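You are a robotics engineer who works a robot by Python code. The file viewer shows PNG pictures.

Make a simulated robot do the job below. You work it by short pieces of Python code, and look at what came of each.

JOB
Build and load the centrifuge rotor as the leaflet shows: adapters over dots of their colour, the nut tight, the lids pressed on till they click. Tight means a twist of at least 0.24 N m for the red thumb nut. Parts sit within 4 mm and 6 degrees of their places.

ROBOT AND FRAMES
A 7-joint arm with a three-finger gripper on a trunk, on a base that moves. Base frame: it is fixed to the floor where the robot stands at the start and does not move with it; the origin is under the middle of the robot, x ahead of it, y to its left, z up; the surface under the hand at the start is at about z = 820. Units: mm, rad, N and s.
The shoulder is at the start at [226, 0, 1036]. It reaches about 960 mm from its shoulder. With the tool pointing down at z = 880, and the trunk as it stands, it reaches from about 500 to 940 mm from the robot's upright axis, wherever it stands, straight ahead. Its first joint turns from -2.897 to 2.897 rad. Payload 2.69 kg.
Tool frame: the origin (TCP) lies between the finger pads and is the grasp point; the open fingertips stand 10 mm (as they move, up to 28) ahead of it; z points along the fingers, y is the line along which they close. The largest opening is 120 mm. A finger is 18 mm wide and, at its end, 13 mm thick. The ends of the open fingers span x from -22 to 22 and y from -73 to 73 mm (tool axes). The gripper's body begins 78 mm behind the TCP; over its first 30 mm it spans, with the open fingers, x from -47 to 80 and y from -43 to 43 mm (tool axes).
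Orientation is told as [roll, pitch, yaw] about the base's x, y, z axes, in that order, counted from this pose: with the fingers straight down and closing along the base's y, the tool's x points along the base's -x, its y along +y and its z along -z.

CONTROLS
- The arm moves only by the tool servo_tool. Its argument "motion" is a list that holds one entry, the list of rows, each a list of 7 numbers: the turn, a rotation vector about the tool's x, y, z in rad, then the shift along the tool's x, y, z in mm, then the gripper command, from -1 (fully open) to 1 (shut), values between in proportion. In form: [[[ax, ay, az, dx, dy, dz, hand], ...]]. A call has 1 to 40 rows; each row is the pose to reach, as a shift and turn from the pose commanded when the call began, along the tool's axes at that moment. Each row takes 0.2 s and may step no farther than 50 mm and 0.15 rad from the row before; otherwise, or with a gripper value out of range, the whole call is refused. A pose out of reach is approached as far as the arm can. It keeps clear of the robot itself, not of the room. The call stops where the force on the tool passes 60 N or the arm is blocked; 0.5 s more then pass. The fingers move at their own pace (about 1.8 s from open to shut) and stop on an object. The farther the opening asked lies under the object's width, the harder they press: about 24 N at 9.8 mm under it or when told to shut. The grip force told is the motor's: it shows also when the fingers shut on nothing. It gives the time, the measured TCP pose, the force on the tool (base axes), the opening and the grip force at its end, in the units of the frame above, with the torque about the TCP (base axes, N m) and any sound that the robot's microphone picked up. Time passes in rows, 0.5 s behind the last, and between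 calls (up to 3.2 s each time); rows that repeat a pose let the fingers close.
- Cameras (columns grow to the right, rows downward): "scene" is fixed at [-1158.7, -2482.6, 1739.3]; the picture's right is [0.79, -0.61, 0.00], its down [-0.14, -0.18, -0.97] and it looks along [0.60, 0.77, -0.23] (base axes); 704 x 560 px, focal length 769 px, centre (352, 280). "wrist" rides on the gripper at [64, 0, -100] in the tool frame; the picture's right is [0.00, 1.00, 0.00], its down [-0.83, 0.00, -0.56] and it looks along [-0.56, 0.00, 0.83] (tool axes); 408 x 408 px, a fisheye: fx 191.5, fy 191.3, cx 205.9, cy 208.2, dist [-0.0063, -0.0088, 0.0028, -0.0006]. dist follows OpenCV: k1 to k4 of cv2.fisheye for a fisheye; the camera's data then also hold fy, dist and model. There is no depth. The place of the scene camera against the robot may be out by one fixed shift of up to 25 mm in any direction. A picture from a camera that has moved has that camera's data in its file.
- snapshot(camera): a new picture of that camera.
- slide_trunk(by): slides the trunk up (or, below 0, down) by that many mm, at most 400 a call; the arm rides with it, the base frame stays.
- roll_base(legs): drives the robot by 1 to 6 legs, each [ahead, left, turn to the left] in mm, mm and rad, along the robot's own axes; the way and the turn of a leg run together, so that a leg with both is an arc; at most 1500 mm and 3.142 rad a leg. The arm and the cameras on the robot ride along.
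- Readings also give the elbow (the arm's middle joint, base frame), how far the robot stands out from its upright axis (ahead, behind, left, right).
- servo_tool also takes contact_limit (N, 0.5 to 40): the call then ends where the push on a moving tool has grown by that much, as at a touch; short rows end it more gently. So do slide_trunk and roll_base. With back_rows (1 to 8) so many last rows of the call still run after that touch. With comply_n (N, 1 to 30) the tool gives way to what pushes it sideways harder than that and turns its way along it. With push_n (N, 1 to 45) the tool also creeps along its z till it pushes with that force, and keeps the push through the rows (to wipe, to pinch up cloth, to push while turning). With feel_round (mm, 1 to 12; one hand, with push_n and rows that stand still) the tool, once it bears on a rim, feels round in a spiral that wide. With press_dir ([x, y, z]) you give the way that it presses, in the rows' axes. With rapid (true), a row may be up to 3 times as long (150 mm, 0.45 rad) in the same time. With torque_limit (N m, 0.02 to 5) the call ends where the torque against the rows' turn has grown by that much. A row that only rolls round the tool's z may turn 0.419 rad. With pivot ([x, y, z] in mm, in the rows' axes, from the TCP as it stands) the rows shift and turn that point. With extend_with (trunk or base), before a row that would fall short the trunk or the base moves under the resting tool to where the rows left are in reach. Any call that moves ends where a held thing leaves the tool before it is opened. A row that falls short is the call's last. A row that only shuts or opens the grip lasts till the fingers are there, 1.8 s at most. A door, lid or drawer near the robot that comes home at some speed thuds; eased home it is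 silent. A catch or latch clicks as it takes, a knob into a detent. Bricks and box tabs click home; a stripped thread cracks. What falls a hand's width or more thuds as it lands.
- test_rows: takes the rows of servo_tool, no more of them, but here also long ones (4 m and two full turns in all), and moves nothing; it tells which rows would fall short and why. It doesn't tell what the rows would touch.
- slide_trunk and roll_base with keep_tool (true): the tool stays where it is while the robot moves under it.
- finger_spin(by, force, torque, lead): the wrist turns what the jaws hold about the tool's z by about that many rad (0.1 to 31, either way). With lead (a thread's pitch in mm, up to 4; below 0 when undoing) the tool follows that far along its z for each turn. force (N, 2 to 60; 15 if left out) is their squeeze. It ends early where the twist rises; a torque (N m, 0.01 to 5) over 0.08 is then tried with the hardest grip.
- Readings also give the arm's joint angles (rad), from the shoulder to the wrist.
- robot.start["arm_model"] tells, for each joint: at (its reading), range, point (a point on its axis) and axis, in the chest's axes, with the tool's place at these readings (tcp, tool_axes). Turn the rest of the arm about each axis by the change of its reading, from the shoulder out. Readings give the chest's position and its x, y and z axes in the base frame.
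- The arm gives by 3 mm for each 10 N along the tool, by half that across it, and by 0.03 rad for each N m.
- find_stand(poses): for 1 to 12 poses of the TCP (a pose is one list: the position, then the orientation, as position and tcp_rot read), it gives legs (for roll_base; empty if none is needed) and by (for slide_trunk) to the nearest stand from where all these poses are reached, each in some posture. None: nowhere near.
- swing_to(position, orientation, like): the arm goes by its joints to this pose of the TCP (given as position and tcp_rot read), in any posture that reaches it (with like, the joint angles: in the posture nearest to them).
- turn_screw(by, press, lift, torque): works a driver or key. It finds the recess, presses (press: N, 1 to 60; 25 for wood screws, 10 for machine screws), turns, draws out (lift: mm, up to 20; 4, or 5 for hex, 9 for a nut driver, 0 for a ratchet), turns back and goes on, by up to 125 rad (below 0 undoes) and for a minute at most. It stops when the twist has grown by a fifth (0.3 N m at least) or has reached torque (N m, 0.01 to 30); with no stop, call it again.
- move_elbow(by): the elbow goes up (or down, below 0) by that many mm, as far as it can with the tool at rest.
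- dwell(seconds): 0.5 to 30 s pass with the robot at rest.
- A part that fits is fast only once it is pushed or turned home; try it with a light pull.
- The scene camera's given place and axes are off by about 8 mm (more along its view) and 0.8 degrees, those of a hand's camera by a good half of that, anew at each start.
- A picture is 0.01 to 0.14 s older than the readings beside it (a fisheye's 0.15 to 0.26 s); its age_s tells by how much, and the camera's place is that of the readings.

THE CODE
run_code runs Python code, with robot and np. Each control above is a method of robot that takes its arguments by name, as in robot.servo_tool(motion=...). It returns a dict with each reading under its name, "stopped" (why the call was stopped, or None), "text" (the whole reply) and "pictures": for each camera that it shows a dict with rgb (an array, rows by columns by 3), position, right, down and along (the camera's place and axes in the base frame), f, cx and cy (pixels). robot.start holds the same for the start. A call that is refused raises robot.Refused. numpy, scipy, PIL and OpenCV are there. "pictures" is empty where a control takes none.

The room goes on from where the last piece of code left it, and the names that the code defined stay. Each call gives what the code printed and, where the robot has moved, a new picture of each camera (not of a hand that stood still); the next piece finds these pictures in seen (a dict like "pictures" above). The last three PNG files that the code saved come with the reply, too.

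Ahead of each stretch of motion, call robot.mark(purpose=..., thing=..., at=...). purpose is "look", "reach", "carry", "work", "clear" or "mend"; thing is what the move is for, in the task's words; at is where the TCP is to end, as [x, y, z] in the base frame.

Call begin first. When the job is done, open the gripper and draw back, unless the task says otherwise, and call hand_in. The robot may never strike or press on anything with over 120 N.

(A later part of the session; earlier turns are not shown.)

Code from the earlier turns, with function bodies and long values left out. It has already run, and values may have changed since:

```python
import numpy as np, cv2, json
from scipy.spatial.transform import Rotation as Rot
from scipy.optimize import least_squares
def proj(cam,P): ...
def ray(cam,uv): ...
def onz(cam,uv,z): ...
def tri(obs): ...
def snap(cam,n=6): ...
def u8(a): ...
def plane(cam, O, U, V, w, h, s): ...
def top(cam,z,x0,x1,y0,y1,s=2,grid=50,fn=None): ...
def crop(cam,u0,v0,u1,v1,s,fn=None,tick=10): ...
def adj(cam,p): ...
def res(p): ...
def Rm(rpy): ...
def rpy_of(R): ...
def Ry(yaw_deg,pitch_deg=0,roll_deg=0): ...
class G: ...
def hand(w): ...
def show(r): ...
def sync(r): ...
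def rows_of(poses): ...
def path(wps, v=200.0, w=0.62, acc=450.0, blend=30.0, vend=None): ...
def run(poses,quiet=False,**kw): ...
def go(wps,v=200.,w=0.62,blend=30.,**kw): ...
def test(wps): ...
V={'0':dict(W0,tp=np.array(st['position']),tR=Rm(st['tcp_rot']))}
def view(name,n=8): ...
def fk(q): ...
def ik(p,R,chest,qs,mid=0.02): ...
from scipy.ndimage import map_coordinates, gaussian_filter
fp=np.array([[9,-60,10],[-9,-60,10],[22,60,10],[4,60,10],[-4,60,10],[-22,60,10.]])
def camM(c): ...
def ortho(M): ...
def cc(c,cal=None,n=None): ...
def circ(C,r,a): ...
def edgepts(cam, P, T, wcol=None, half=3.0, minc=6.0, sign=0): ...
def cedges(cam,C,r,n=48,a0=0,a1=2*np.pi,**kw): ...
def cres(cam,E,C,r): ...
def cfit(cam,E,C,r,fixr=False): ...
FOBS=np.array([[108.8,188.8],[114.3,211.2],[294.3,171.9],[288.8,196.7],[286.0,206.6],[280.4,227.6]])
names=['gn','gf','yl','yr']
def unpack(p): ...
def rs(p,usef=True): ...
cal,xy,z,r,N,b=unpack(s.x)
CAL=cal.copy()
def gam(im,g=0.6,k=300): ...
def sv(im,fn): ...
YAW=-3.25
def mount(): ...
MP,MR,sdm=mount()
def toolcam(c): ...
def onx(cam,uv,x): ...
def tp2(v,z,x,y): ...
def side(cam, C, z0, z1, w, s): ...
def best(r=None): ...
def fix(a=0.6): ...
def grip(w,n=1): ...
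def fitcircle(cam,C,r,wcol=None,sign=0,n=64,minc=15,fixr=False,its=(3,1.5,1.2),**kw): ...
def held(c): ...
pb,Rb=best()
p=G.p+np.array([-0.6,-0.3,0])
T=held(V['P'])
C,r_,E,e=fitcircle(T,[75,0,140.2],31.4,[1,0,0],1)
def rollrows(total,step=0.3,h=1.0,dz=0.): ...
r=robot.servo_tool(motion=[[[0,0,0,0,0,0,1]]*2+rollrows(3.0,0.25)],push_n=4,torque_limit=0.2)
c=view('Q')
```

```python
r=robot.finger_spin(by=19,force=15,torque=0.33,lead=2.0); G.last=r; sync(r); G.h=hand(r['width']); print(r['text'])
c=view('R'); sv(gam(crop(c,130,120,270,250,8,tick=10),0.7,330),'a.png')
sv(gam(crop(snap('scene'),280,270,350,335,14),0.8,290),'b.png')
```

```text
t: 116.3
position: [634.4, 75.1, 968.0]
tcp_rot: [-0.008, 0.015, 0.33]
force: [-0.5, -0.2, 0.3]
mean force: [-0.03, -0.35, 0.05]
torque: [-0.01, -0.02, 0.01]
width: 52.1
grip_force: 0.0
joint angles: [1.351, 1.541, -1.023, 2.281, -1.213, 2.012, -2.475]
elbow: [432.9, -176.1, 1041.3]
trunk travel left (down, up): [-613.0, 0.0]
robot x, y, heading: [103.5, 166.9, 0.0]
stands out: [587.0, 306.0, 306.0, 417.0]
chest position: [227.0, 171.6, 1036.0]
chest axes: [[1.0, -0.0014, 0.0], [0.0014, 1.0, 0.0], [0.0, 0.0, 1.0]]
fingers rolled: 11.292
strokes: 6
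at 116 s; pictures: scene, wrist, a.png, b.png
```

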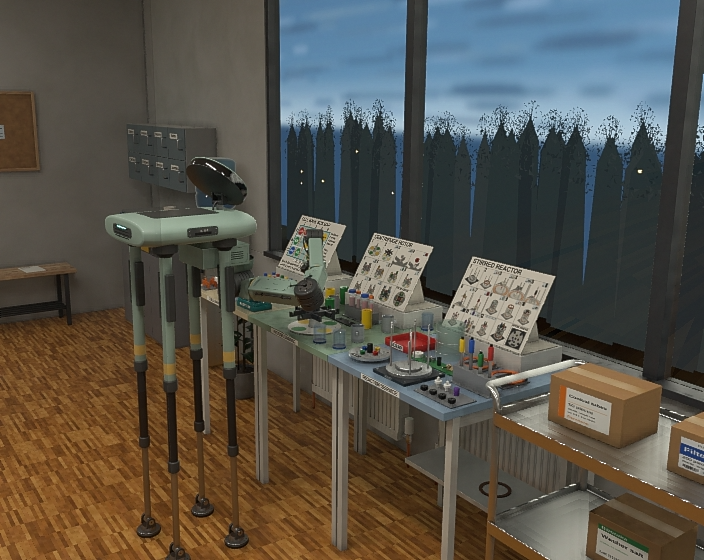

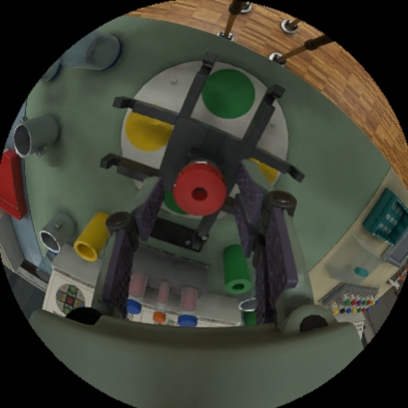

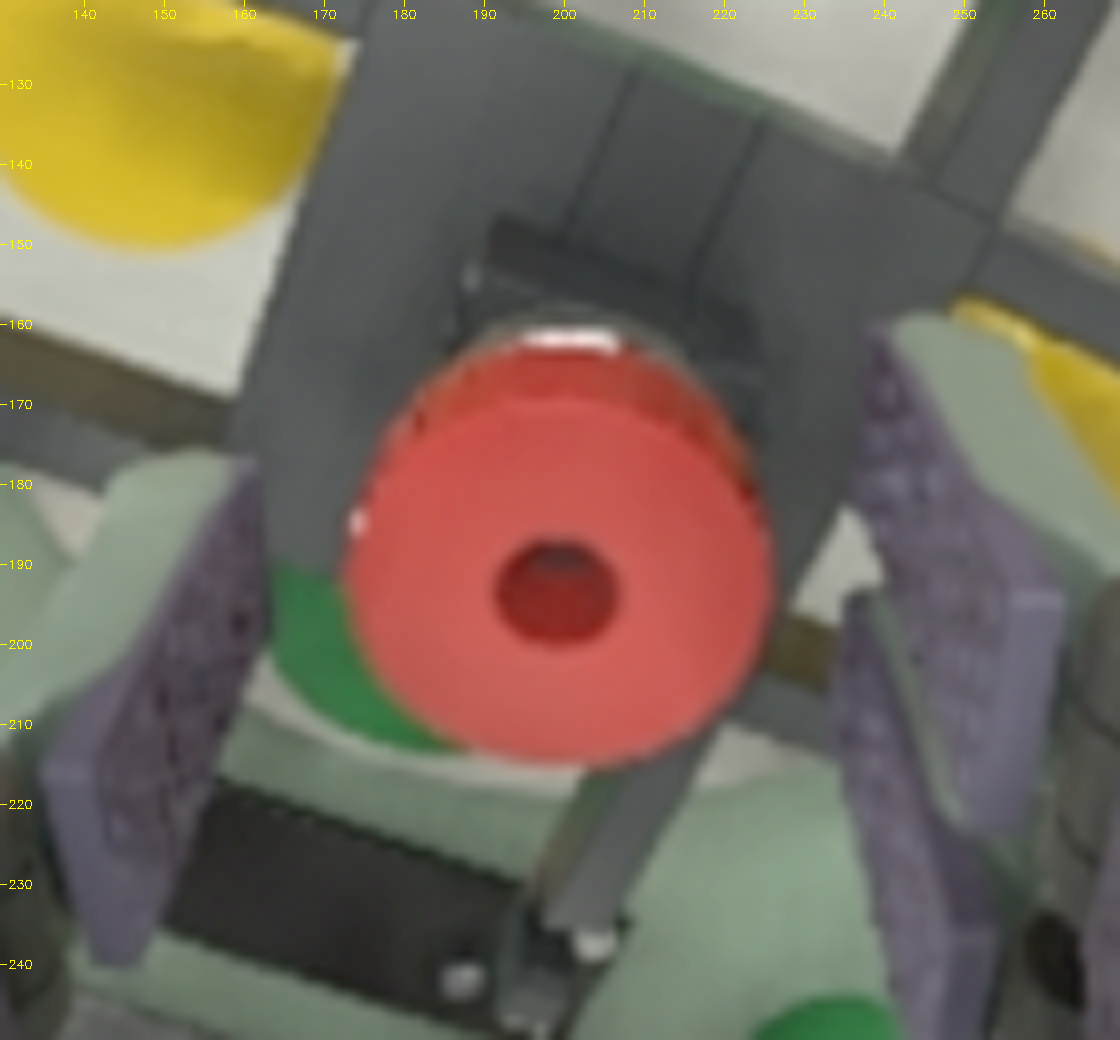

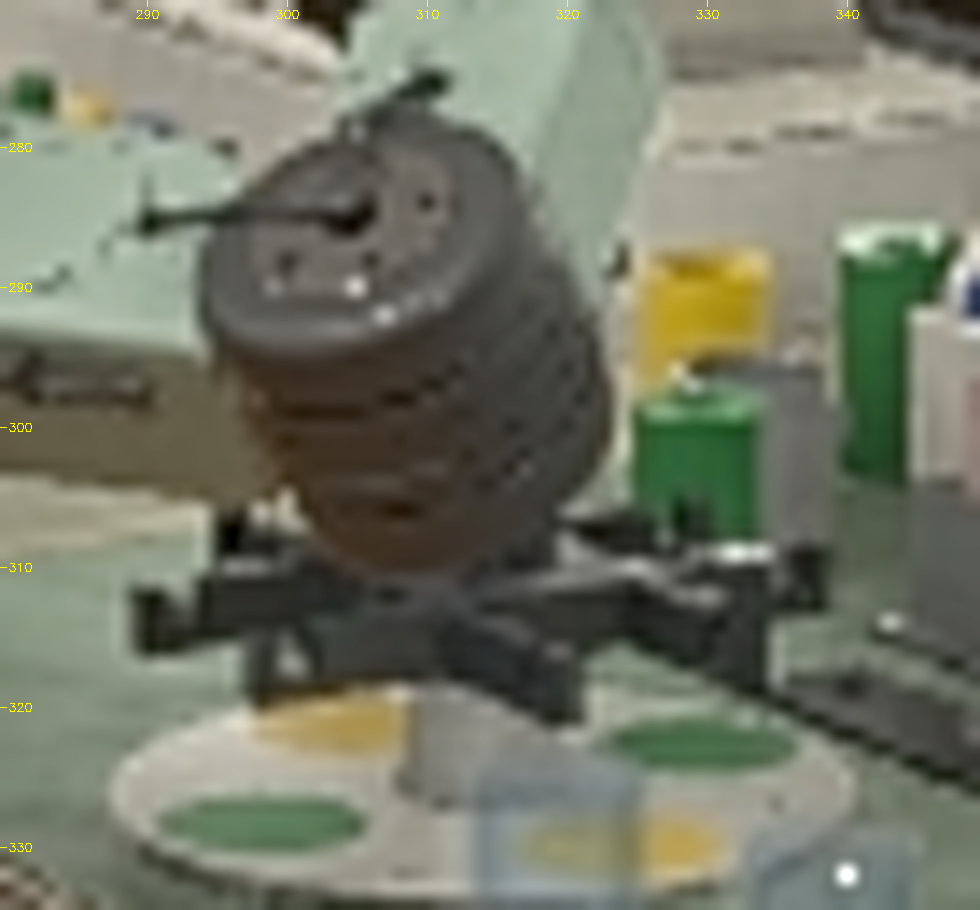

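```python
print(G.last.keys(), G.last['stopped'])
def nutfit(v):
    T=held(V[v]); z=12.
    for it in range(3):
        C2,r2,E,e=fitcircle(T,[0,0,z],18,[1,-1,0],-1,a0=np.radians(100),a1=np.radians(260))
        C,r1,E1,e=fitcircle(T,C2,5.33,[1,0,0],1,minc=8)
        z=(z+95.34)*18/r2-95.34
    P=V[v]['tp']+V[v]['tR']@np.r_[C[:2],z]
    print(v,'tool',C.round(2),round(z,1),'hole r',round(r1,2),'base',P.round(1))
for v in 'NOPQR': nutfit(v)
sv(np.hstack([gam(crop(V[v],165,140,235,230,7,tick=10),0.55,330) for v in 'PQR']),'a.png')
```

```text
dict_keys(['stopped', 'text', 't', 'position', 'tcp_rot', 'force', 'mean force', 'torque', 'width', 'grip_force', 'joint angles', 'elbow', 'trunk travel left (down, up)', 'robot x, y, heading', 'stands out', 'chest position', 'chest axes', 'fingers rolled', 'strokes', 'pictures']) None
N tool [0.76 0.1  9.42] 9.4 hole r 5.29 base [784.8  32.6 845. ]
O tool [ 0.02  0.14 10.51] 10.5 hole r 5.31 base [632.8  76.2 966.4]
P tool [-0.07  0.2  10.53] 10.5 hole r 5.31 base [633.4  75.5 956.8]
Q tool [-0.26  0.35 10.22] 10.2 hole r 5.5 base [634.2  77.1 952.7]
R tool [ 0.23  0.17 17.5 ] 17.5 hole r 5.28 base [633.9  75.  950.5]
at 116 s; pictures: a.png
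```

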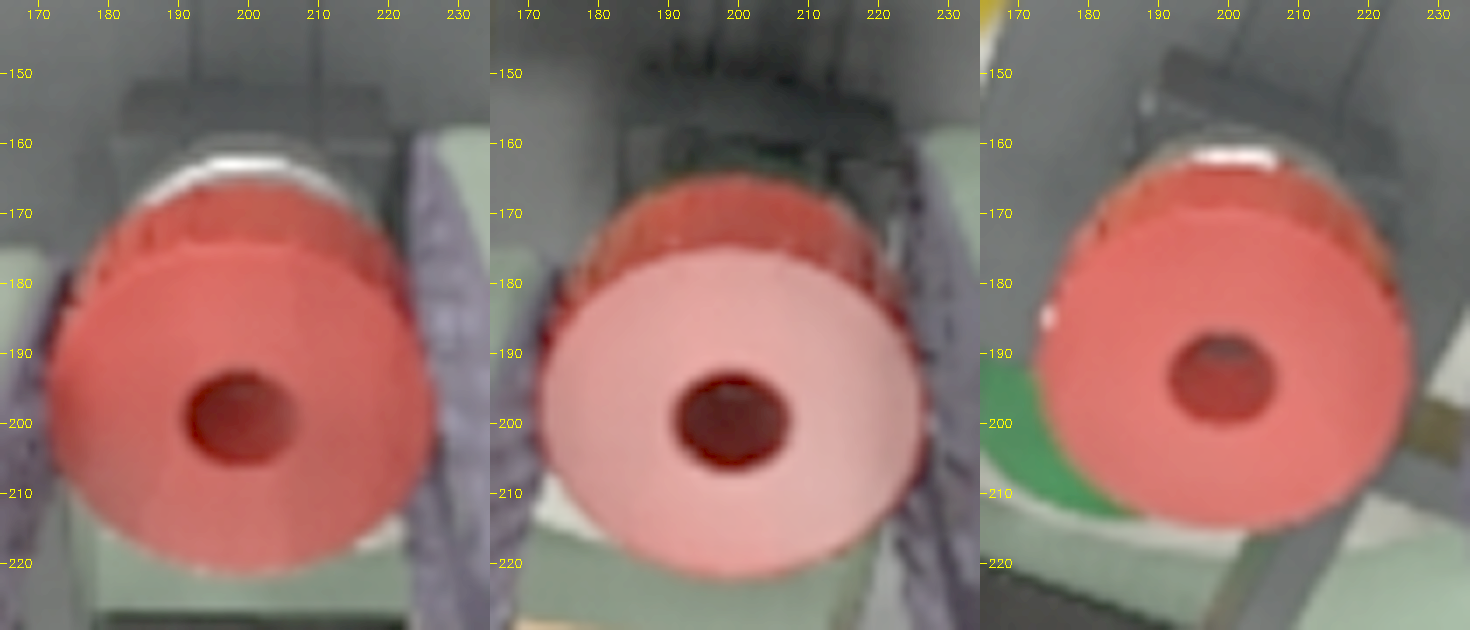

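```python
p,R=best(); print(p,np.degrees(rpy_of(R)))
test([(np.array([633.7,75.7,961]),Ry(15-a)) for a in range(0,300,20)])
```

```text
[633.91480906  75.42718714 967.47954725] [-0.48436127  0.85258767 18.96264933]
would fall short: row 10, 11, 12, 13, 14, 15 (row 10: joint 6, 7 at its end (1 is at the shoulder); short by 2.0 mm and 2.531 rad; another posture of the arm reaches the last pose; with extend_with the robot looks for a place from which the rows are in reach)
at 116 s; pictures: scene, wrist
```

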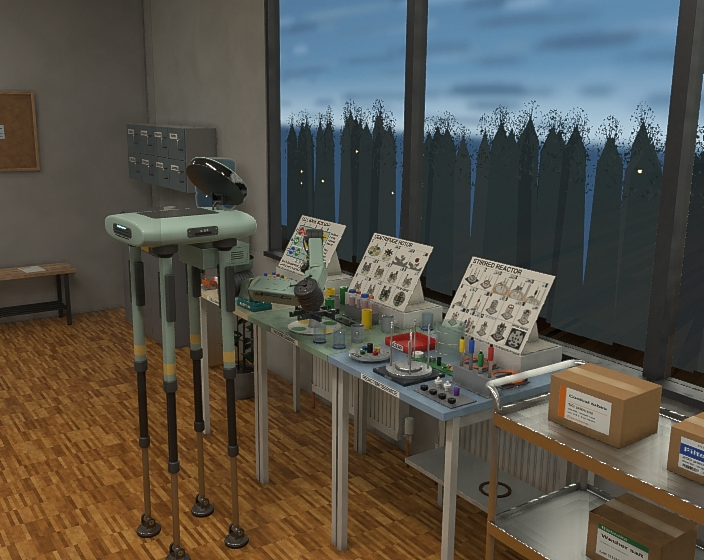

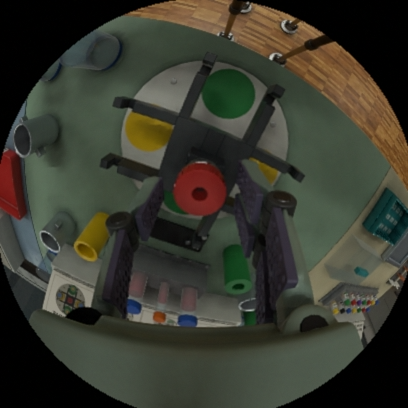

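```python
print(robot.test_rows(motion=[rollrows(5.2,0.35,1.0,6)])['text'])
```

```text
every row is in reach
at 116 s; pictures: scene, wrist
```

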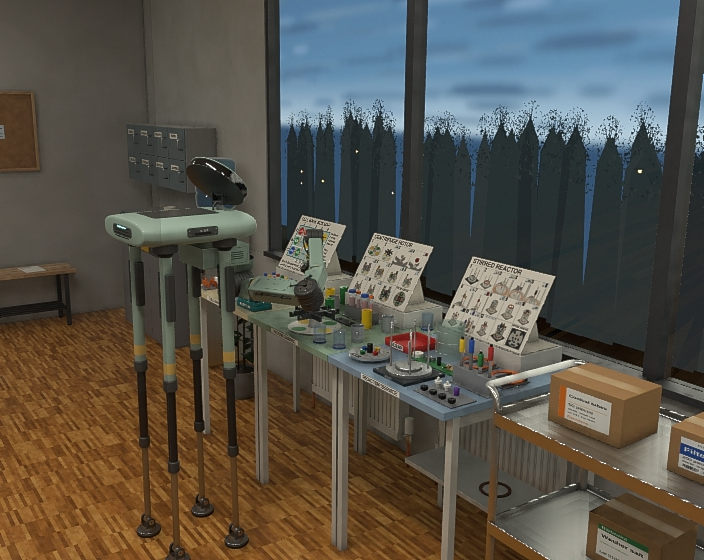

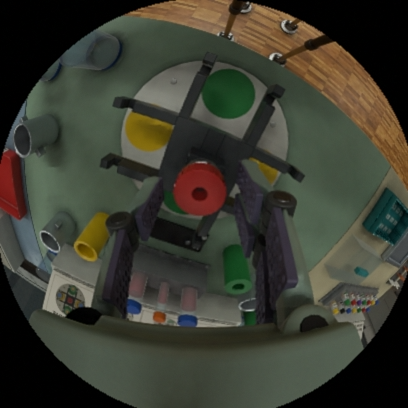

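```python
G.p,G.R=best()
r=go([(G.p+[0,0,-6.5],None,44)],v=30); print(best()[0],np.degrees(rpy_of(best()[1])))
c=view('S',4); nutfit('S')
```

```text
t 117.0 pos [634.6, 77.9, 963.8] rpy [-0.5  0.9 18.9] F [0.0, -0.3, 0.0] T [0.02, 0.06, -0.01] w 44.0 gf 0.1 stop None
   q [1.384, 1.593, -1.065, 2.286, -1.203, 1.944, -2.499] elbow [420.0, -173.9, 1060.9]
   > joints allow a turn about the tool's z of: [2.094, -0.524]
   err [0.7 2.5 2.8] [-0.03 -0.   -0.05]
[634.44182958  77.422087   963.23482574] [-0.5461348   0.84388044 18.95087518]
S tool [ 0.39  0.   13.26] 13.3 hole r 5.32 base [634.1  77.6 950.6]
at 117 s; pictures: scene, wrist
```

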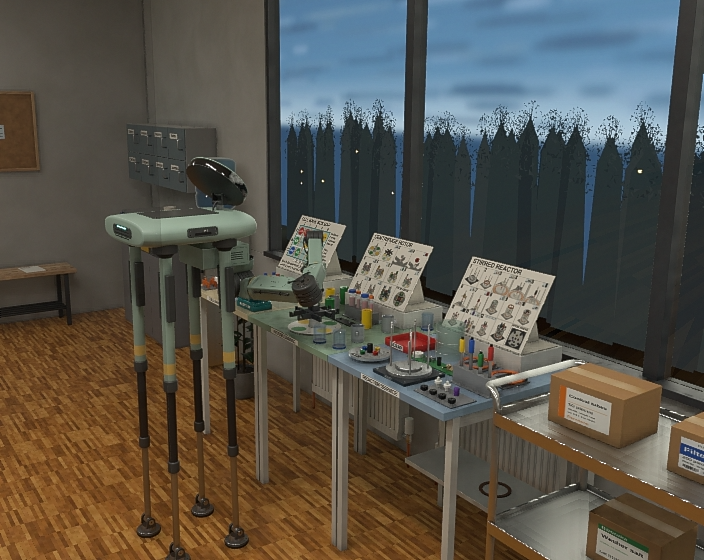

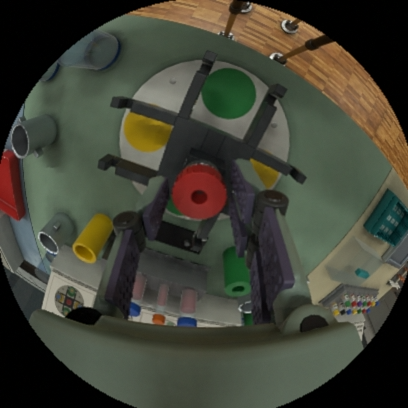

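```python
G.p,G.R=best()
def roll(total,w,step=0.36,dz=0.,**kw):
    h=hand(w); n=int(np.ceil(abs(total)/step))+1
    s=np.r_[0.5,np.ones(n-2),0.5].cumsum(); s/=s[-1]
    rows=[[0,0,float(total*a),0,0,float(dz*a),h] for a in s]
    r=robot.servo_tool(motion=[rows],**kw); G.last=r; G.h=h
    if r['stopped']: sync(r)
    else: G.p=G.p+G.R@[0,0,dz]; G.R=G.R@Rot.from_rotvec([0,0,total]).as_matrix()
    show(r); return r
r=run([(G.p+[0,0,-0.5],Ry(19),hand(36)),(G.p+[0,0,-0.5],Ry(19),hand(31))])
r=roll(4.8,31,dz=1.0,torque_limit=0.12)
c=view('T',4); nutfit('T')
```

```text
t 117.7 pos [634.2, 75.7, 962.4] rpy [-0.1 -0.2 18.9] F [2.9, -1.6, 0.0] T [-0.02, -0.08, -0.02] w 35.1 gf 8.4 stop None
   q [1.412, 1.613, -1.072, 2.292, -1.197, 1.906, -2.519] elbow [411.8, -178.6, 1068.1]
   > joints allow a turn about the tool's z of: [2.094, -0.524]
   err [-0.2 -1.7 -0.3] [ 0.   -0.18 -0.09]
t 121.2 pos [634.9, 76.5, 961.1] rpy [-2.000e-01 -1.000e-01  1.041e+02] F [1.0, -0.5, 0.2] T [-0.02, 0.01, 0.0] w 34.7 gf 7.9 stop None
   q [1.546, 1.888, -1.196, 2.297, -1.086, 1.618, 2.149] elbow [365.2, -165.1, 1160.0]
   > joints allow a turn about the tool's z of: [0.349, -5.236]
T tool [1.99 0.62 8.57] 8.6 hole r 5.05 base [634.8  74.4 952.5]
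at 121 s; pictures: scene, wrist
```

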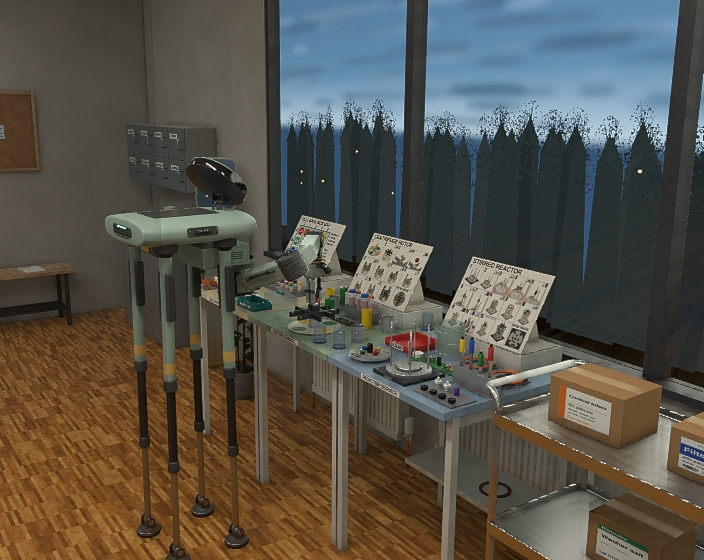

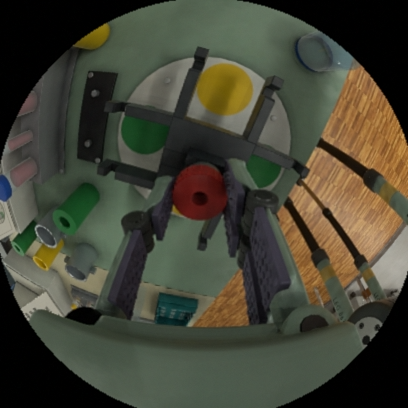

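```python
for k in range(3):
    r=run([(G.p,G.R,hand(46))],quiet=True)
    r=roll(-4.7,46,step=0.38)
    c=view('U%d'%k,4); nutfit('U%d'%k)
    r=run([(G.p,G.R,hand(30.5))],quiet=True)
    r=roll(4.7,30.5,dz=0.9,torque_limit=0.12)
    if r['stopped']: break
c=view('V',4); nutfit('V'); sv(gam(crop(c,130,120,270,250,8,tick=10),0.7,330),'a.png')
```

```text
t 125.0 pos [634.8, 76.1, 960.8] rpy [ 0.5  0.1 13.5] F [0.4, -0.5, -0.8] T [0.01, -0.02, 0.04] w 45.5 gf 0.1 stop None
   q [1.501, 1.782, -1.159, 2.295, -1.129, 1.721, -2.506] elbow [380.4, -176.4, 1126.8]
   > joints allow a turn about the tool's z of: [0.873, -0.524]
U0 tool [ 0.74  0.06 10.91] 10.9 hole r 5.27 base [634.   76.1 949.9]
t 129.6 pos [633.8, 76.9, 959.7] rpy [-2.00e-01 -1.00e-01  1.04e+02] F [-0.5, -0.6, -0.5] T [-0.01, 0.05, -0.02] w 35.0 gf 9.2 stop None
   q [1.552, 1.908, -1.203, 2.299, -1.079, 1.602, 2.143] elbow [367.5, -166.0, 1165.7]
   > joints allow a turn about the tool's z of: [0.175, -5.236]
t 134.3 pos [635.0, 76.0, 959.2] rpy [ 0.3  0.1 13.6] F [-1.0, -0.3, -0.1] T [0.02, 0.03, -0.01] w 45.7 gf 0.1 stop None
   q [1.484, 1.751, -1.141, 2.292, -1.14, 1.758, -2.489] elbow [388.3, -175.5, 1111.4]
   > joints allow a turn about the tool's z of: [1.047, -0.524]
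U1 tool [ 0.85 -0.03 10.34] 10.3 hole r 5.25 base [634.2  75.8 948.9]
t 136.9 pos [634.4, 76.7, 958.1] rpy [  0.1   0.3 -84.5] F [0.2, -0.4, 0.6] T [0.03, 0.01, -0.02] w 34.7 gf 9.2 stop stopped in row 7: the torque grew by the amount asked; the commanded pose is now the measured one
   q [1.553, 1.908, -1.208, 2.299, -1.077, 1.597, -0.853] elbow [364.6, -163.9, 1170.8]
   > joints allow a turn about the tool's z of: [0.175, -2.269]
   > stopped in row 7: the torque grew by the amount asked; the commanded pose is now the measured one
V tool [-1.   -0.44 12.18] 12.2 hole r 5.32 base [634.1  75.7 945.9]
at 137 s; pictures: scene, wrist, a.png
```

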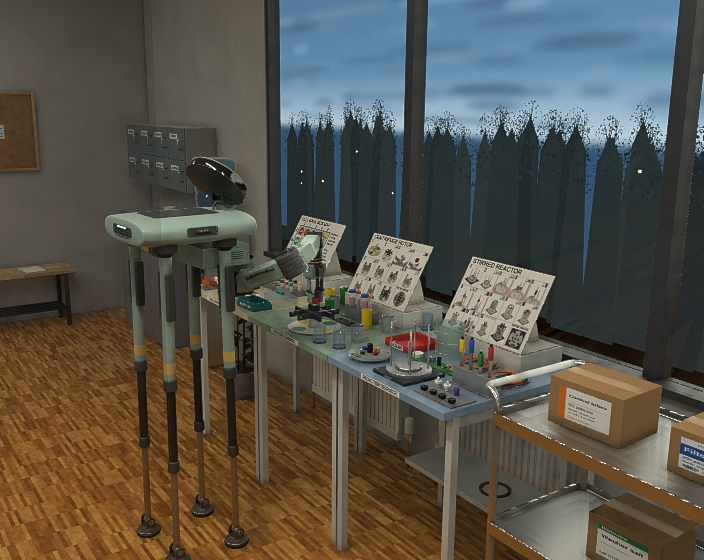

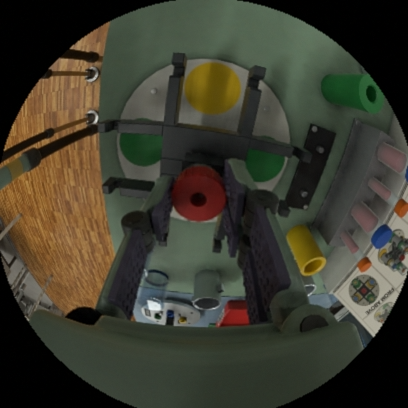

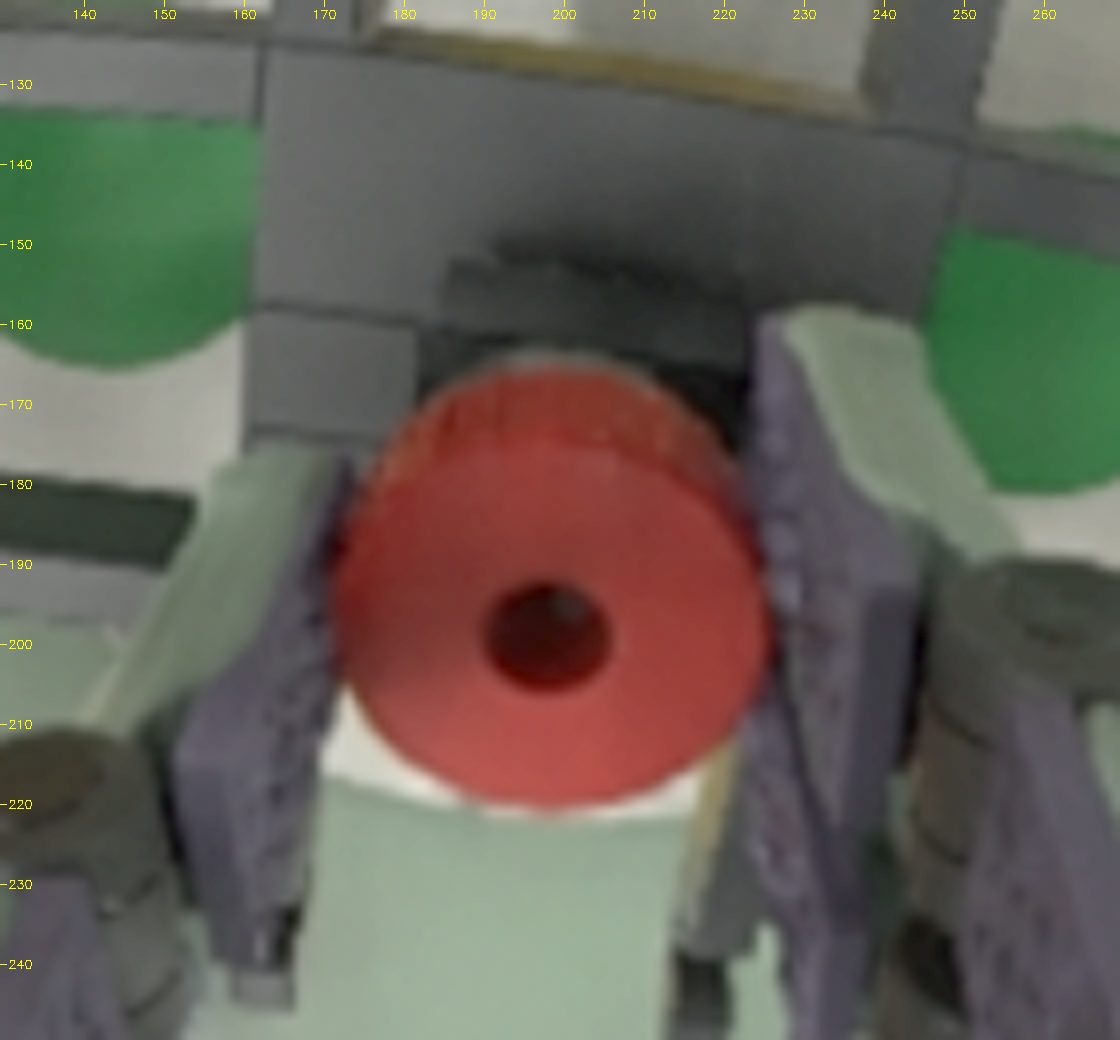

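```python
r=run([(G.p,G.R,1.0)])
r=roll(1.0,0,step=0.03,torque_limit=0.32)
```

```text
t 137.4 pos [634.4, 76.7, 958.1] rpy [  0.1   0.3 -84.5] F [-0.6, -0.8, 0.9] T [0.03, -0.01, 0.01] w 34.7 gf 23.0 stop None
   q [1.553, 1.908, -1.208, 2.299, -1.077, 1.597, -0.852] elbow [364.6, -163.9, 1170.8]
   > mean force: [0.41, 0.56, 0.01]
   > joints allow a turn about the tool's z of: [0.175, -2.269]
   err [0. 0. 0.] [0. 0. 0.]
t 143.2 pos [634.6, 76.6, 958.0] rpy [   0.     0.4 -106.5] F [1.0, 0.8, -0.7] T [-0.07, -0.19, -0.21] w 34.7 gf 23.4 stop stopped in row 15: the torque grew by the amount asked; the commanded pose is now the measured one
   q [1.56, 1.92, -1.21, 2.299, -1.07, 1.585, -0.476] elbow [360.2, -161.4, 1169.3]
   > joints allow a turn about the tool's z of: [0.175, -2.618]
   > stopped in row 15: the torque grew by the amount asked; the commanded pose is now the measured one
at 143 s; pictures: scene, wrist
```

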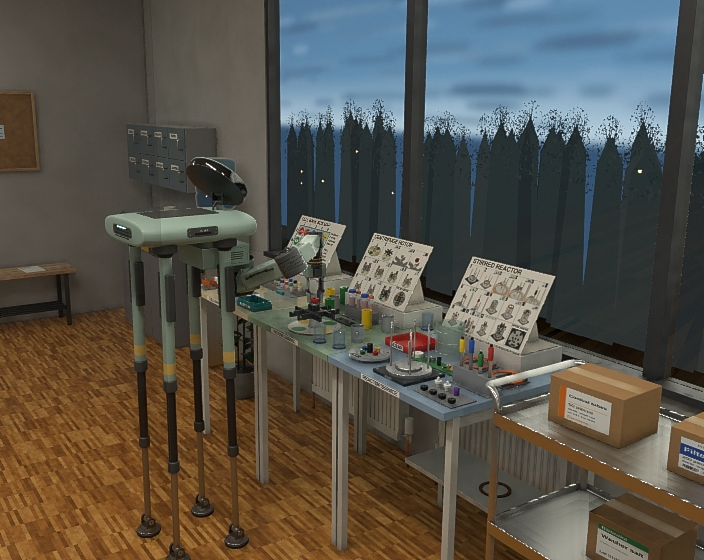

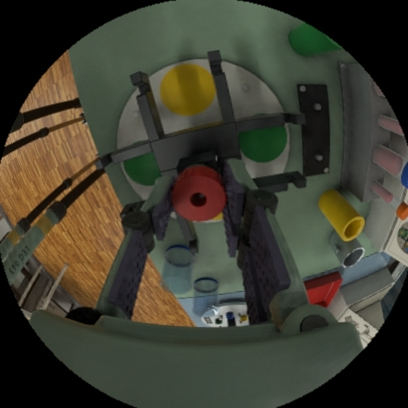

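```python
r=roll(0.06,0,step=0.02)
```

```text
t 144.2 pos [634.6, 76.6, 958.0] rpy [ 1.00e-01  3.00e-01 -1.09e+02] F [0.4, -0.1, 1.1] T [0.04, 0.06, 0.36] w 34.7 gf 23.3 stop None
   q [1.564, 1.927, -1.213, 2.299, -1.068, 1.578, -0.436] elbow [361.3, -163.4, 1173.2]
   > joints allow a turn about the tool's z of: [0.175, -2.618]
at 144 s; pictures: scene, wrist
```

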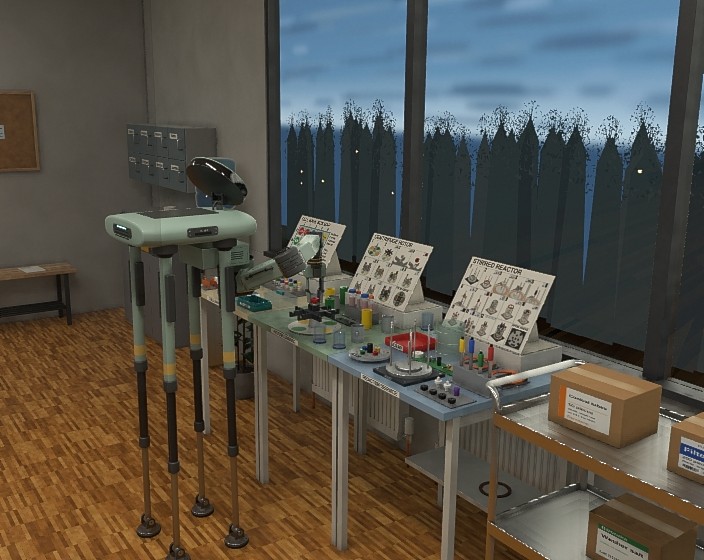

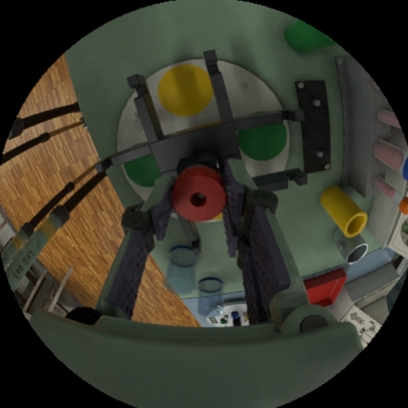

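```python
c=view('W',6)
def samp(cam,q):
    return np.stack([map_coordinates(cam['rgb'][...,k].astype(np.float32),[q[:,1],q[:,0]],order=1,mode='nearest') for k in range(3)],-1)
def isg(c): return (c[:,1]>1.5*c[:,0])&(c[:,1]>1.35*c[:,2])
def isy(c): return (c[:,0]>1.9*c[:,2])&(c[:,1]>1.6*c[:,2])
def isw(c): return (np.abs(c[:,0]-c[:,1])<0.1*c[:,1])&(c[:,2]>0.78*c[:,1])
DOT={n:np.r_[xy[i],827.1] for i,n in enumerate(names)}
def dotedges(cam,nm):
    C=DOT[nm]; r=31.4; wc=[0,0,1.] if nm[0]=='y' else [1.,0,0]
    a=np.linspace(0,2*np.pi,72,endpoint=False)
    E,ok,m=edgepts(cam,circ(C,r,a),circ([0,0,0],1,a),wcol=wc,sign=1,half=3.5,minc=12)
    n=proj(cam,circ(C,r+.1,a))-proj(cam,circ(C,r,a)); n/=np.linalg.norm(n,axis=1)[:,None]
    ci=samp(cam,E-2*n); co=samp(cam,E+2*n)
    ok&=(isy(ci) if nm[0]=='y' else isg(ci))&isw(co)&(co[:,1]>ci[:,1]*1.02)&(co[:,1]>95)
    E=E[ok]
    if len(E)<14: return None
    for th in (0.8,0.35):
        _,_,e=cfit(cam,E,C,r,True); E=E[e<th]
        if len(E)<12: return None
    return E
OBS=[]
for v in V:
    if v in ('B',): continue
    o=''
    for nm in names:
        E=dotedges(cc(V[v]),nm)
        if E is not None: OBS.append((v,nm,E)); o+=f' {nm}:{len(E)}'
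    print(v,o,end=' |')
from scipy.sparse import lil_matrix
def BA(OBS,circles,x0,free,vs,sp=0.7,sr=0.0025,fing=True):
    # circles: name -> function of x giving (C,r)
    nx=len(x0)
    def rs(p):
        cal=p[:6]; x=p[6:6+nx]; N=p[6+nx:].reshape(-1,6); cams={v:cc(V[v],cal,N[i]) for i,v in enumerate(vs)}; o=[]
        for v,nm,E in OBS:
            C,r=circles[nm](x); o.append(cres(cams[v],E,C,r)/0.12/np.sqrt(max(len(E)/5,1)))
        o.append((N/np.array([sr]*3+[sp]*3)).ravel()); o.append(cal/np.array([.008]*3+[4]*3))
        d=dict(V['D']); d['position']=MP.copy(); d['right'],d['down'],d['along']=MR.T
        fq=fp.copy(); fq[:,1]*=61/60.
        o.append(((proj(cc(d,cal,np.zeros(6)),fq)-FOBS)/(2.5 if fing else 1e3)).ravel())
        return np.concatenate(o)
    p0=np.r_[CAL,x0,np.concatenate([V[v].get('n',np.zeros(6)) for v in vs])]
    m=len(rs(p0)); S=lil_matrix((m,len(p0)),dtype=int); S[:,:6+nx]=1; k=0
    for v,nm,E in OBS:
        i=6+nx+6*vs.index(v); S[k:k+len(E),i:i+6]=1; k+=len(E)
    for j in range(6*len(vs)): S[k+j,6+nx+j]=1
    from scipy.optimize._numdiff import approx_derivative
    sc=np.r_[[.002]*3,[1]*3,np.ones(nx),([.002]*3+[1]*3)*len(vs)]
    jac=lambda p: approx_derivative(rs,p,sparsity=S,abs_step=sc*1e-3,method='2-point').toarray()
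    s=least_squares(rs,p0,jac=jac,x_scale=sc,max_nfev=12)
    sd=np.sqrt(np.diag(np.linalg.inv(s.jac.T@s.jac)))
    return s.x[:6],s.x[6:6+nx],s.x[6+nx:].reshape(-1,6),sd,2*s.cost
def dotf(k):
    return lambda x:(np.r_[x[0]+x[4]*np.cos(x[5]/100+k*np.pi/2),x[1]+x[4]*np.sin(x[5]/100+k*np.pi/2),x[2]],x[3])
CIR={'gf':dotf(0),'yl':dotf(1),'gn':dotf(2),'yr':dotf(3)}
MP,MR,sdm=mount(); print('\n',MP,sdm)
vs2=[v for v in V if any(o[0]==v for o in OBS)]
for fing in (True,False):
    cal,x,N,sd,cost=BA(OBS,CIR,np.array([633.8,76.6,827.1,31.4,76,-5.67]),None,vs2,fing=fing)
    print(fing,cal.round(4),sd[:6].round(4),x.round(2),sd[6:12].round(2),cost, 'N rms',np.sqrt((N**2).mean(0)).round(4))
```

```text
0  gn:56 yl:20 yr:44 |A  gf:68 yl:34 yr:72 |C  gn:68 gf:36 yl:61 yr:62 |D  gn:71 gf:52 yl:31 yr:26 |E  gn:56 gf:52 yl:30 yr:25 |F  gn:24 gf:48 yl:26 |G  gn:72 yl:25 yr:24 |H  gn:35 yl:23 yr:32 |I  gf:22 |J  gf:20 |K  gn:17 yl:23 yr:31 |L  gn:32 yl:21 yr:28 |M  gf:25 yr:22 |N  gf:21 |O  gn:24 yl:21 yr:30 |P  gn:18 yl:19 yr:26 |Q  yl:19 yr:21 |R  gn:35 yr:36 |S  gn:37 yr:35 |T  yr:51 |U0  gn:39 yr:32 |U1  gn:30 yr:31 |V  yl:35 |W  yl:28 |
 [ 6.51252373e+01  9.20403057e-02 -1.00301438e+02] [0.9415618  1.02252318 1.02082837]
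True [-4.0000e-04 -1.8000e-03 -5.9000e-03  5.0306e+00 -2.1453e+00  3.3982e+00] [0.0011 0.0011 0.0014 0.3302 0.6023 0.916 ] [632.96  76.06 828.48  31.56  75.96  -5.89] [0.29 0.29 1.08 0.04 0.1  0.16] 449.53774580647337 N rms [0.0013 0.0021 0.0036 0.7312 0.4505 1.291 ]
False [-6.0000e-04 -1.9000e-03 -5.6000e-03  5.0648e+00 -1.5660e-01  3.9880e-01] [1.1000e-03 1.2000e-03 1.4000e-03 3.4630e-01 1.3024e+00 1.8984e+00] [632.92  76.08 832.09  31.56  75.95  -5.92] [0.29 0.3  2.3  0.04 0.1  0.16] 445.7262907581529 N rms [0.0013 0.002  0.0036 0.725  0.4442 1.2937]
at 144 s; pictures: none, as the robot has not moved
```

```python
cal,x,N,sd,cost=BA(OBS,CIR,np.array([633.8,76.6,827.1,31.4,76,-5.67]),None,vs2,fing=True)
CAL=cal.copy()
for v,n in zip(vs2,N): V[v]['n']=n
TC=toolcam(V['E']); print(TC['position']); CTR=x[:2].copy(); YAW=np.degrees(x[5]/100); DZ=x[2]
DOT={k:CIR[k](x)[0] for k in CIR}
def tile(v,P,z,half=45,s=4,g=0.7,k=320):
    c=cc(V[v]); im=gam(plane(c,[P[0]+half,P[1]+half,z],[0,-1,0],[-1,0,0],2*half,2*half,s),g,k).copy()
    for a in range(-40,41,10):
        for b in range(-40,41,10):
            if abs(a)<half and abs(b)<half: cv2.drawMarker(im,(int((half-b)*s),int((half-a)*s)),(255,0,255),cv2.MARKER_CROSS,9 if a==b==0 else 3,1)
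    cv2.putText(im,v,(3,14),cv2.FONT_HERSHEY_SIMPLEX,0.5,(255,255,0),1); return im
B={'b1':(662,-181),'b2':(850,-147),'b3':(820,342),'b4':(868,256)}
rows=[np.hstack([tile(v,B[b],886) for v in vv]) for b,vv in (('b1',['0','A','G','W']),('b2',['0','A','M','W']),('b3',['A','D','E','G']),('b4',['A','C','D','I']))]
sv(np.vstack(rows),'a.png')
```

```text
[ 65.03797519   5.12237309 -96.28334045]
at 144 s; pictures: a.png
```

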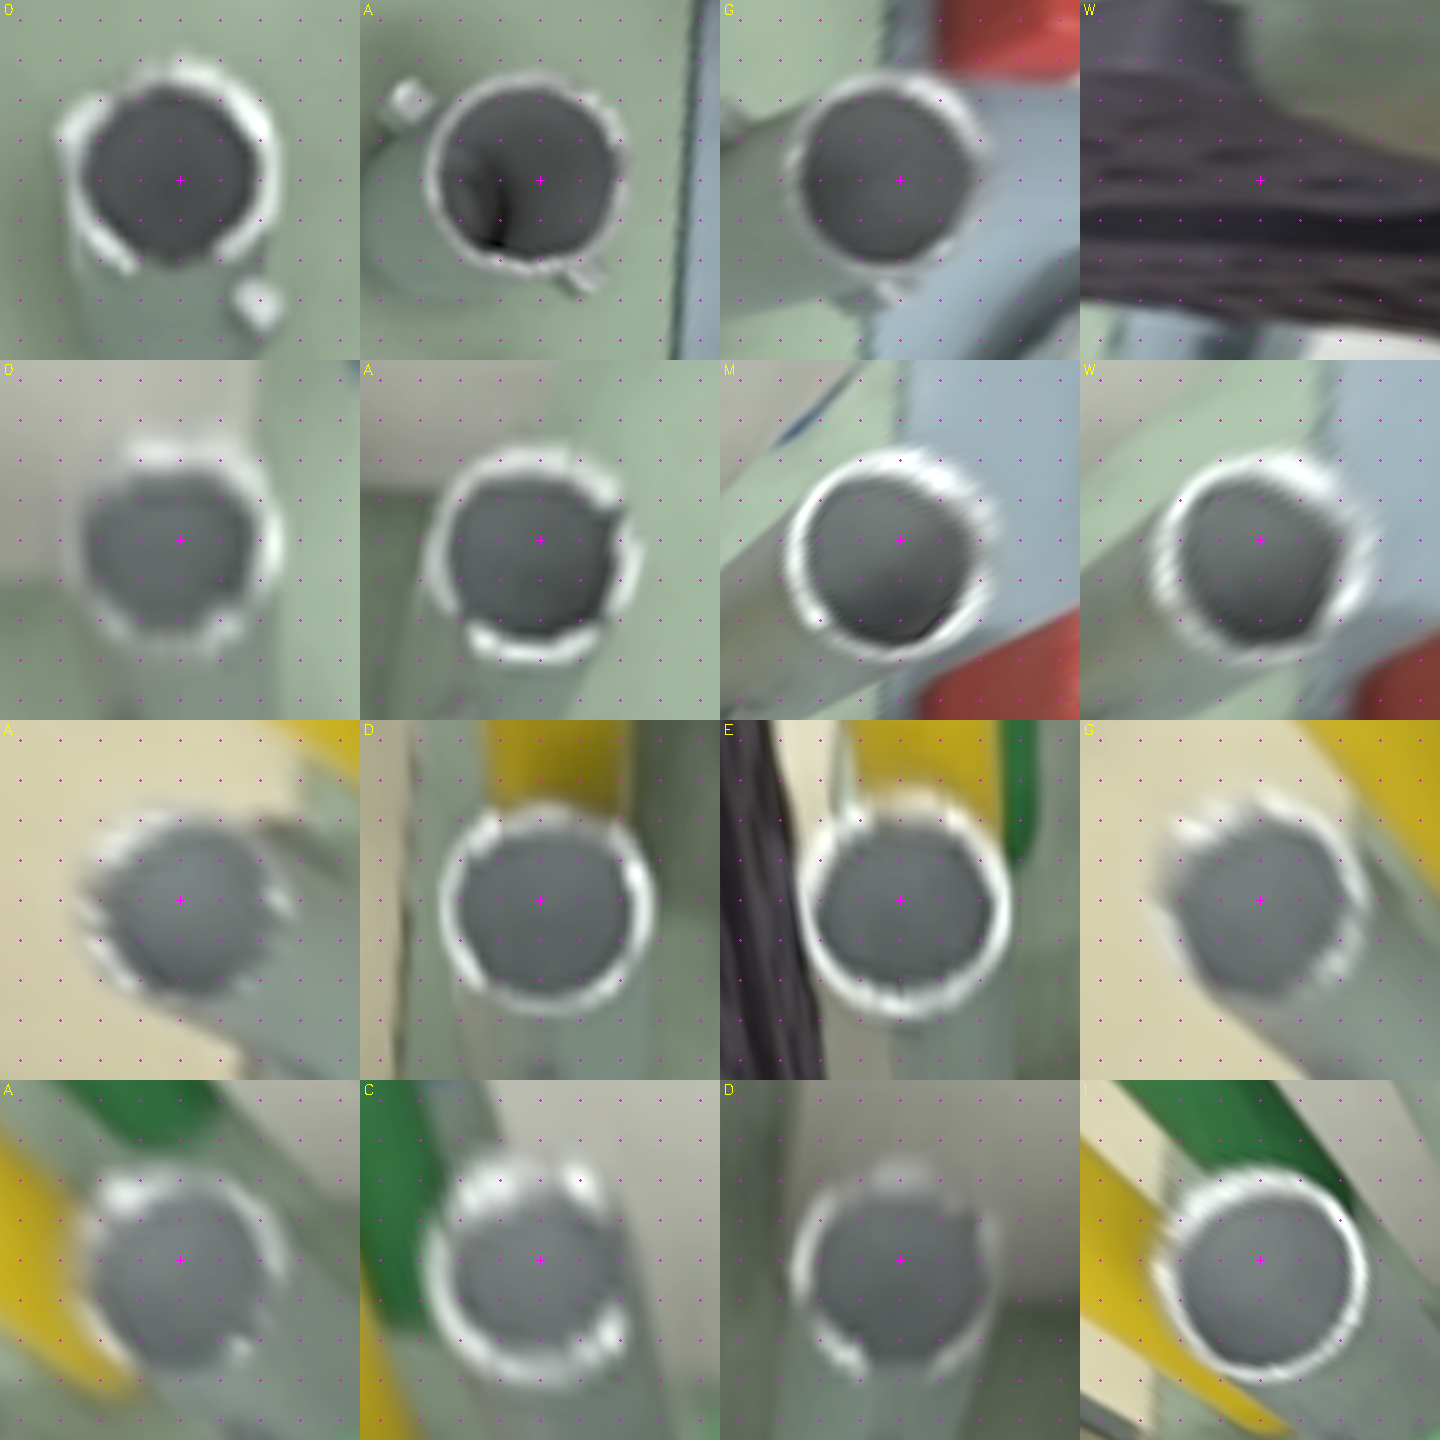

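```python
B={'b1':(663.5,-178),'b2':(846.5,-145),'b3':(818,340.5),'b4':(865.5,256)}
rows=[np.hstack([tile(v,B[b],864) for v in vv]) for b,vv in (('b1',['0','A','V','L']),('b2',['0','A','M','L']),('b3',['A','D','E','I']),('b4',['A','C','E','I']))]
sv(np.vstack(rows),'a.png')
sv(np.hstack([gam(side(cc(V[v]),B[b],800,910,90,4),0.7,320) for b,v in (('b1','V'),('b1','L'),('b3','I'),('b3','L'))]),'b.png')
```

```text
at 144 s; pictures: a.png, b.png
```

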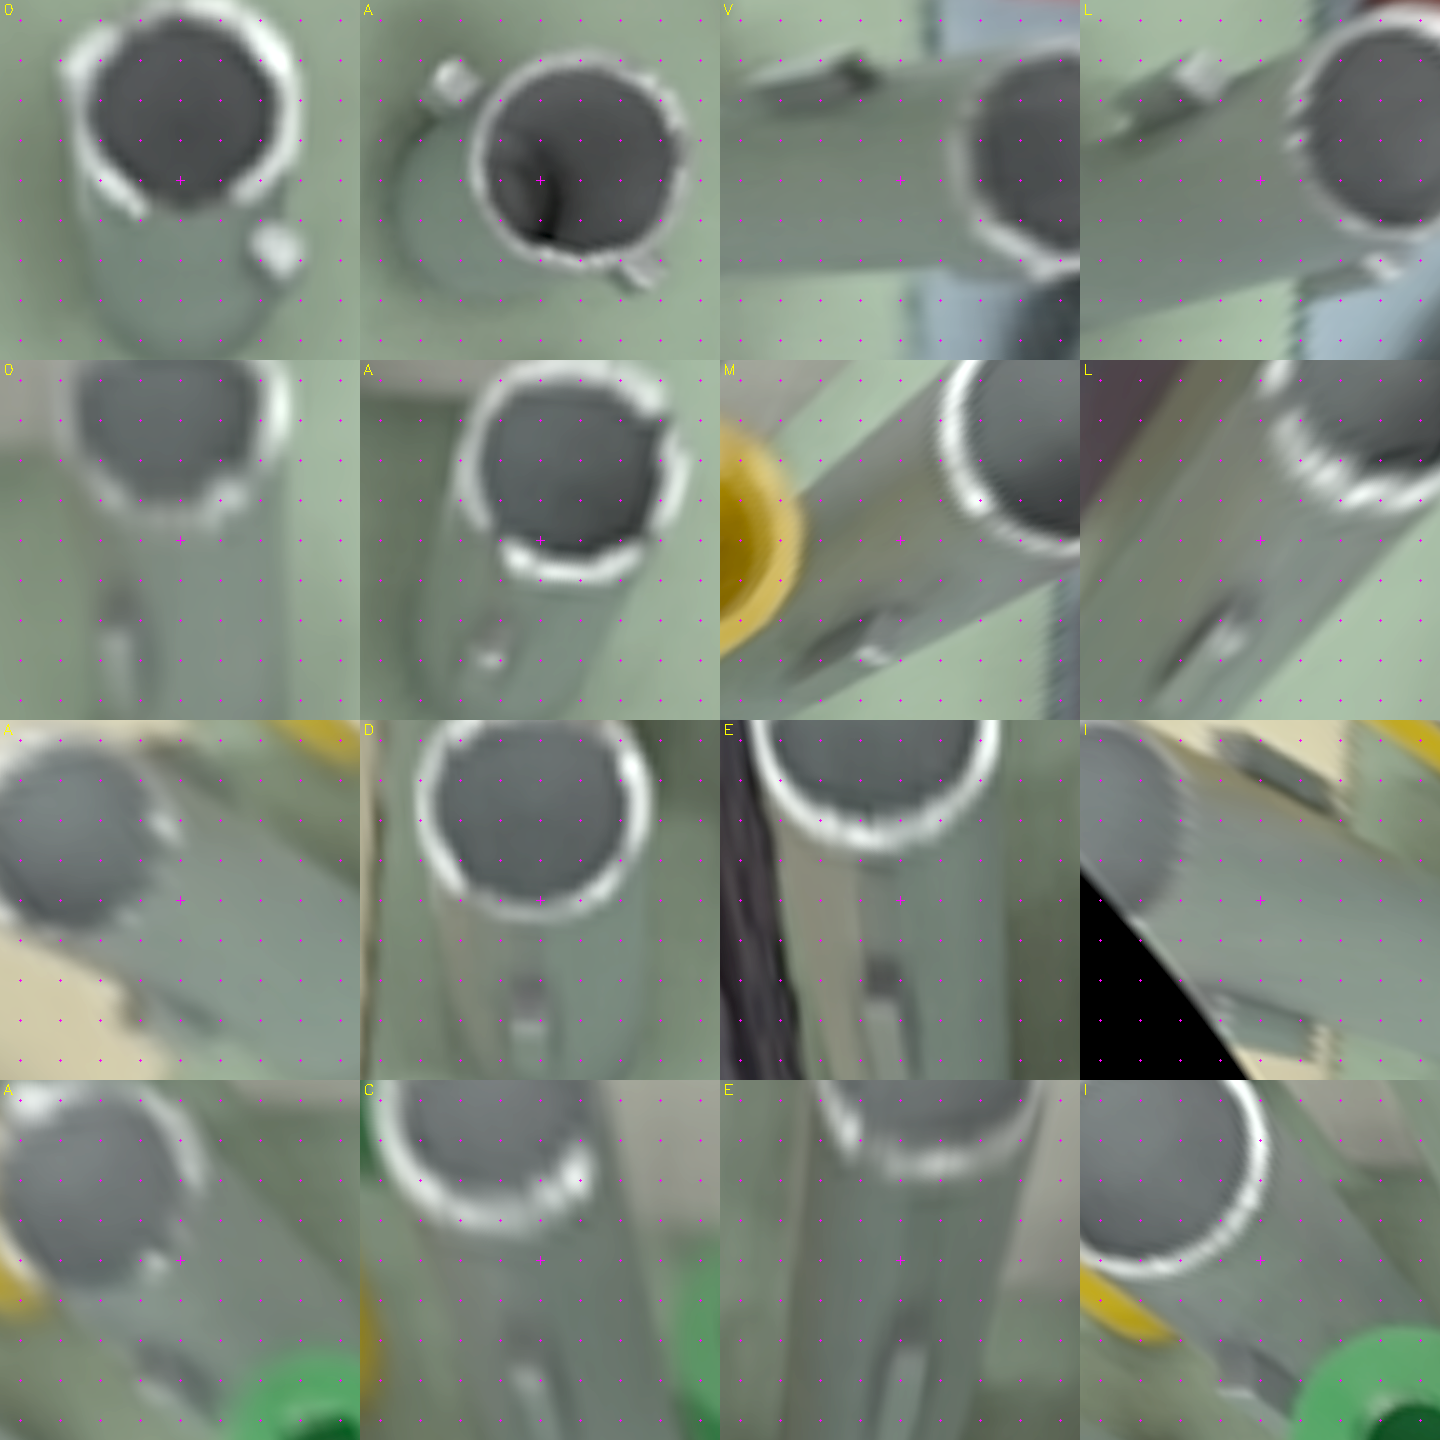

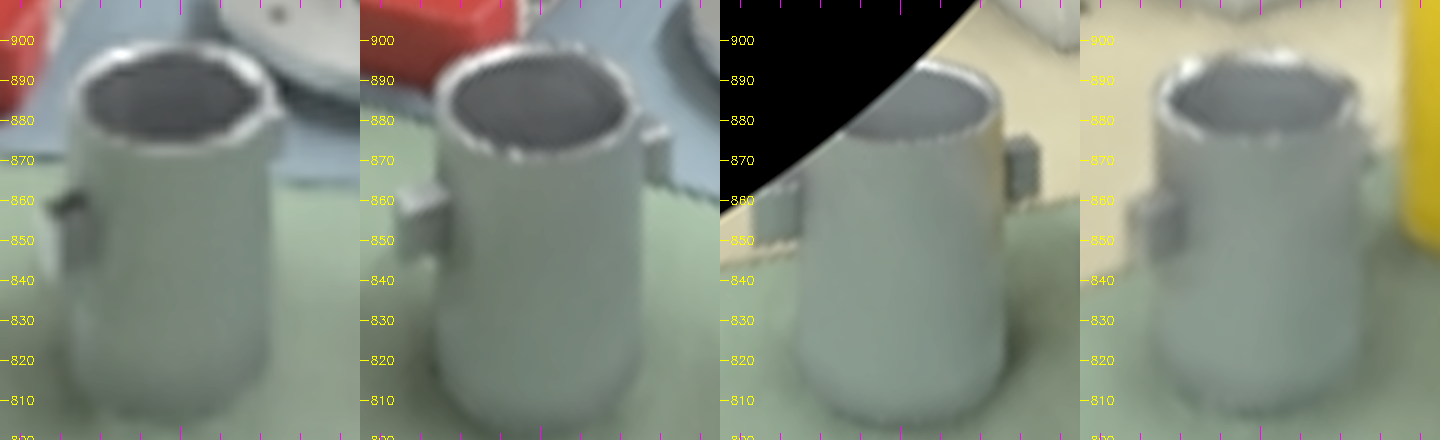

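```python
for x_ in (9,11,13):
    print(x_,[onx(TC,uv,x_).round(1).tolist() for uv in ((103,222),(116,217),(129,217))])   # view E, opening 56
print([onx(TC,uv,9).round(1).tolist() for uv in ((107,230),(90,300),(131,218),(137,217))])
def yokeplot(v,z,fn=None,half=115,s=5):
    c=cc(V[v]); a=np.radians(YAW); ex=np.array([np.cos(a),np.sin(a),0]); ey=np.array([-np.sin(a),np.cos(a),0])
    im=gam(plane(c,np.r_[CTR,z]+half*ex+half*ey,-ey,-ex,2*half,2*half,s),0.6,340).copy()
    for i in range(-110,111,10):
        for j in range(-110,111,10): cv2.drawMarker(im,(int((half-j)*s),int((half-i)*s)),(255,0,255),cv2.MARKER_CROSS,7 if i%50==0 and j%50==0 else 2,1)
    if fn: sv(im,fn)
    return im
yokeplot('W',894,'a.png'); yokeplot('L',894,'b.png'); yokeplot('M',894,'c.png')
```

```text
9 [[9.0, -48.2, -26.5], [9.0, -42.1, -21.8], [9.0, -34.5, -21.5]]
11 [[11.0, -46.3, -29.0], [11.0, -40.4, -24.5], [11.0, -33.1, -24.2]]
13 [[13.0, -44.4, -31.5], [13.0, -38.7, -27.1], [13.0, -31.7, -26.9]]
[[9.0, -42.9, -32.6], [9.0, -34.9, -70.8], [9.0, -33.1, -22.3], [9.0, -30.0, -21.4]]
at 144 s; pictures: a.png, b.png, c.png
```

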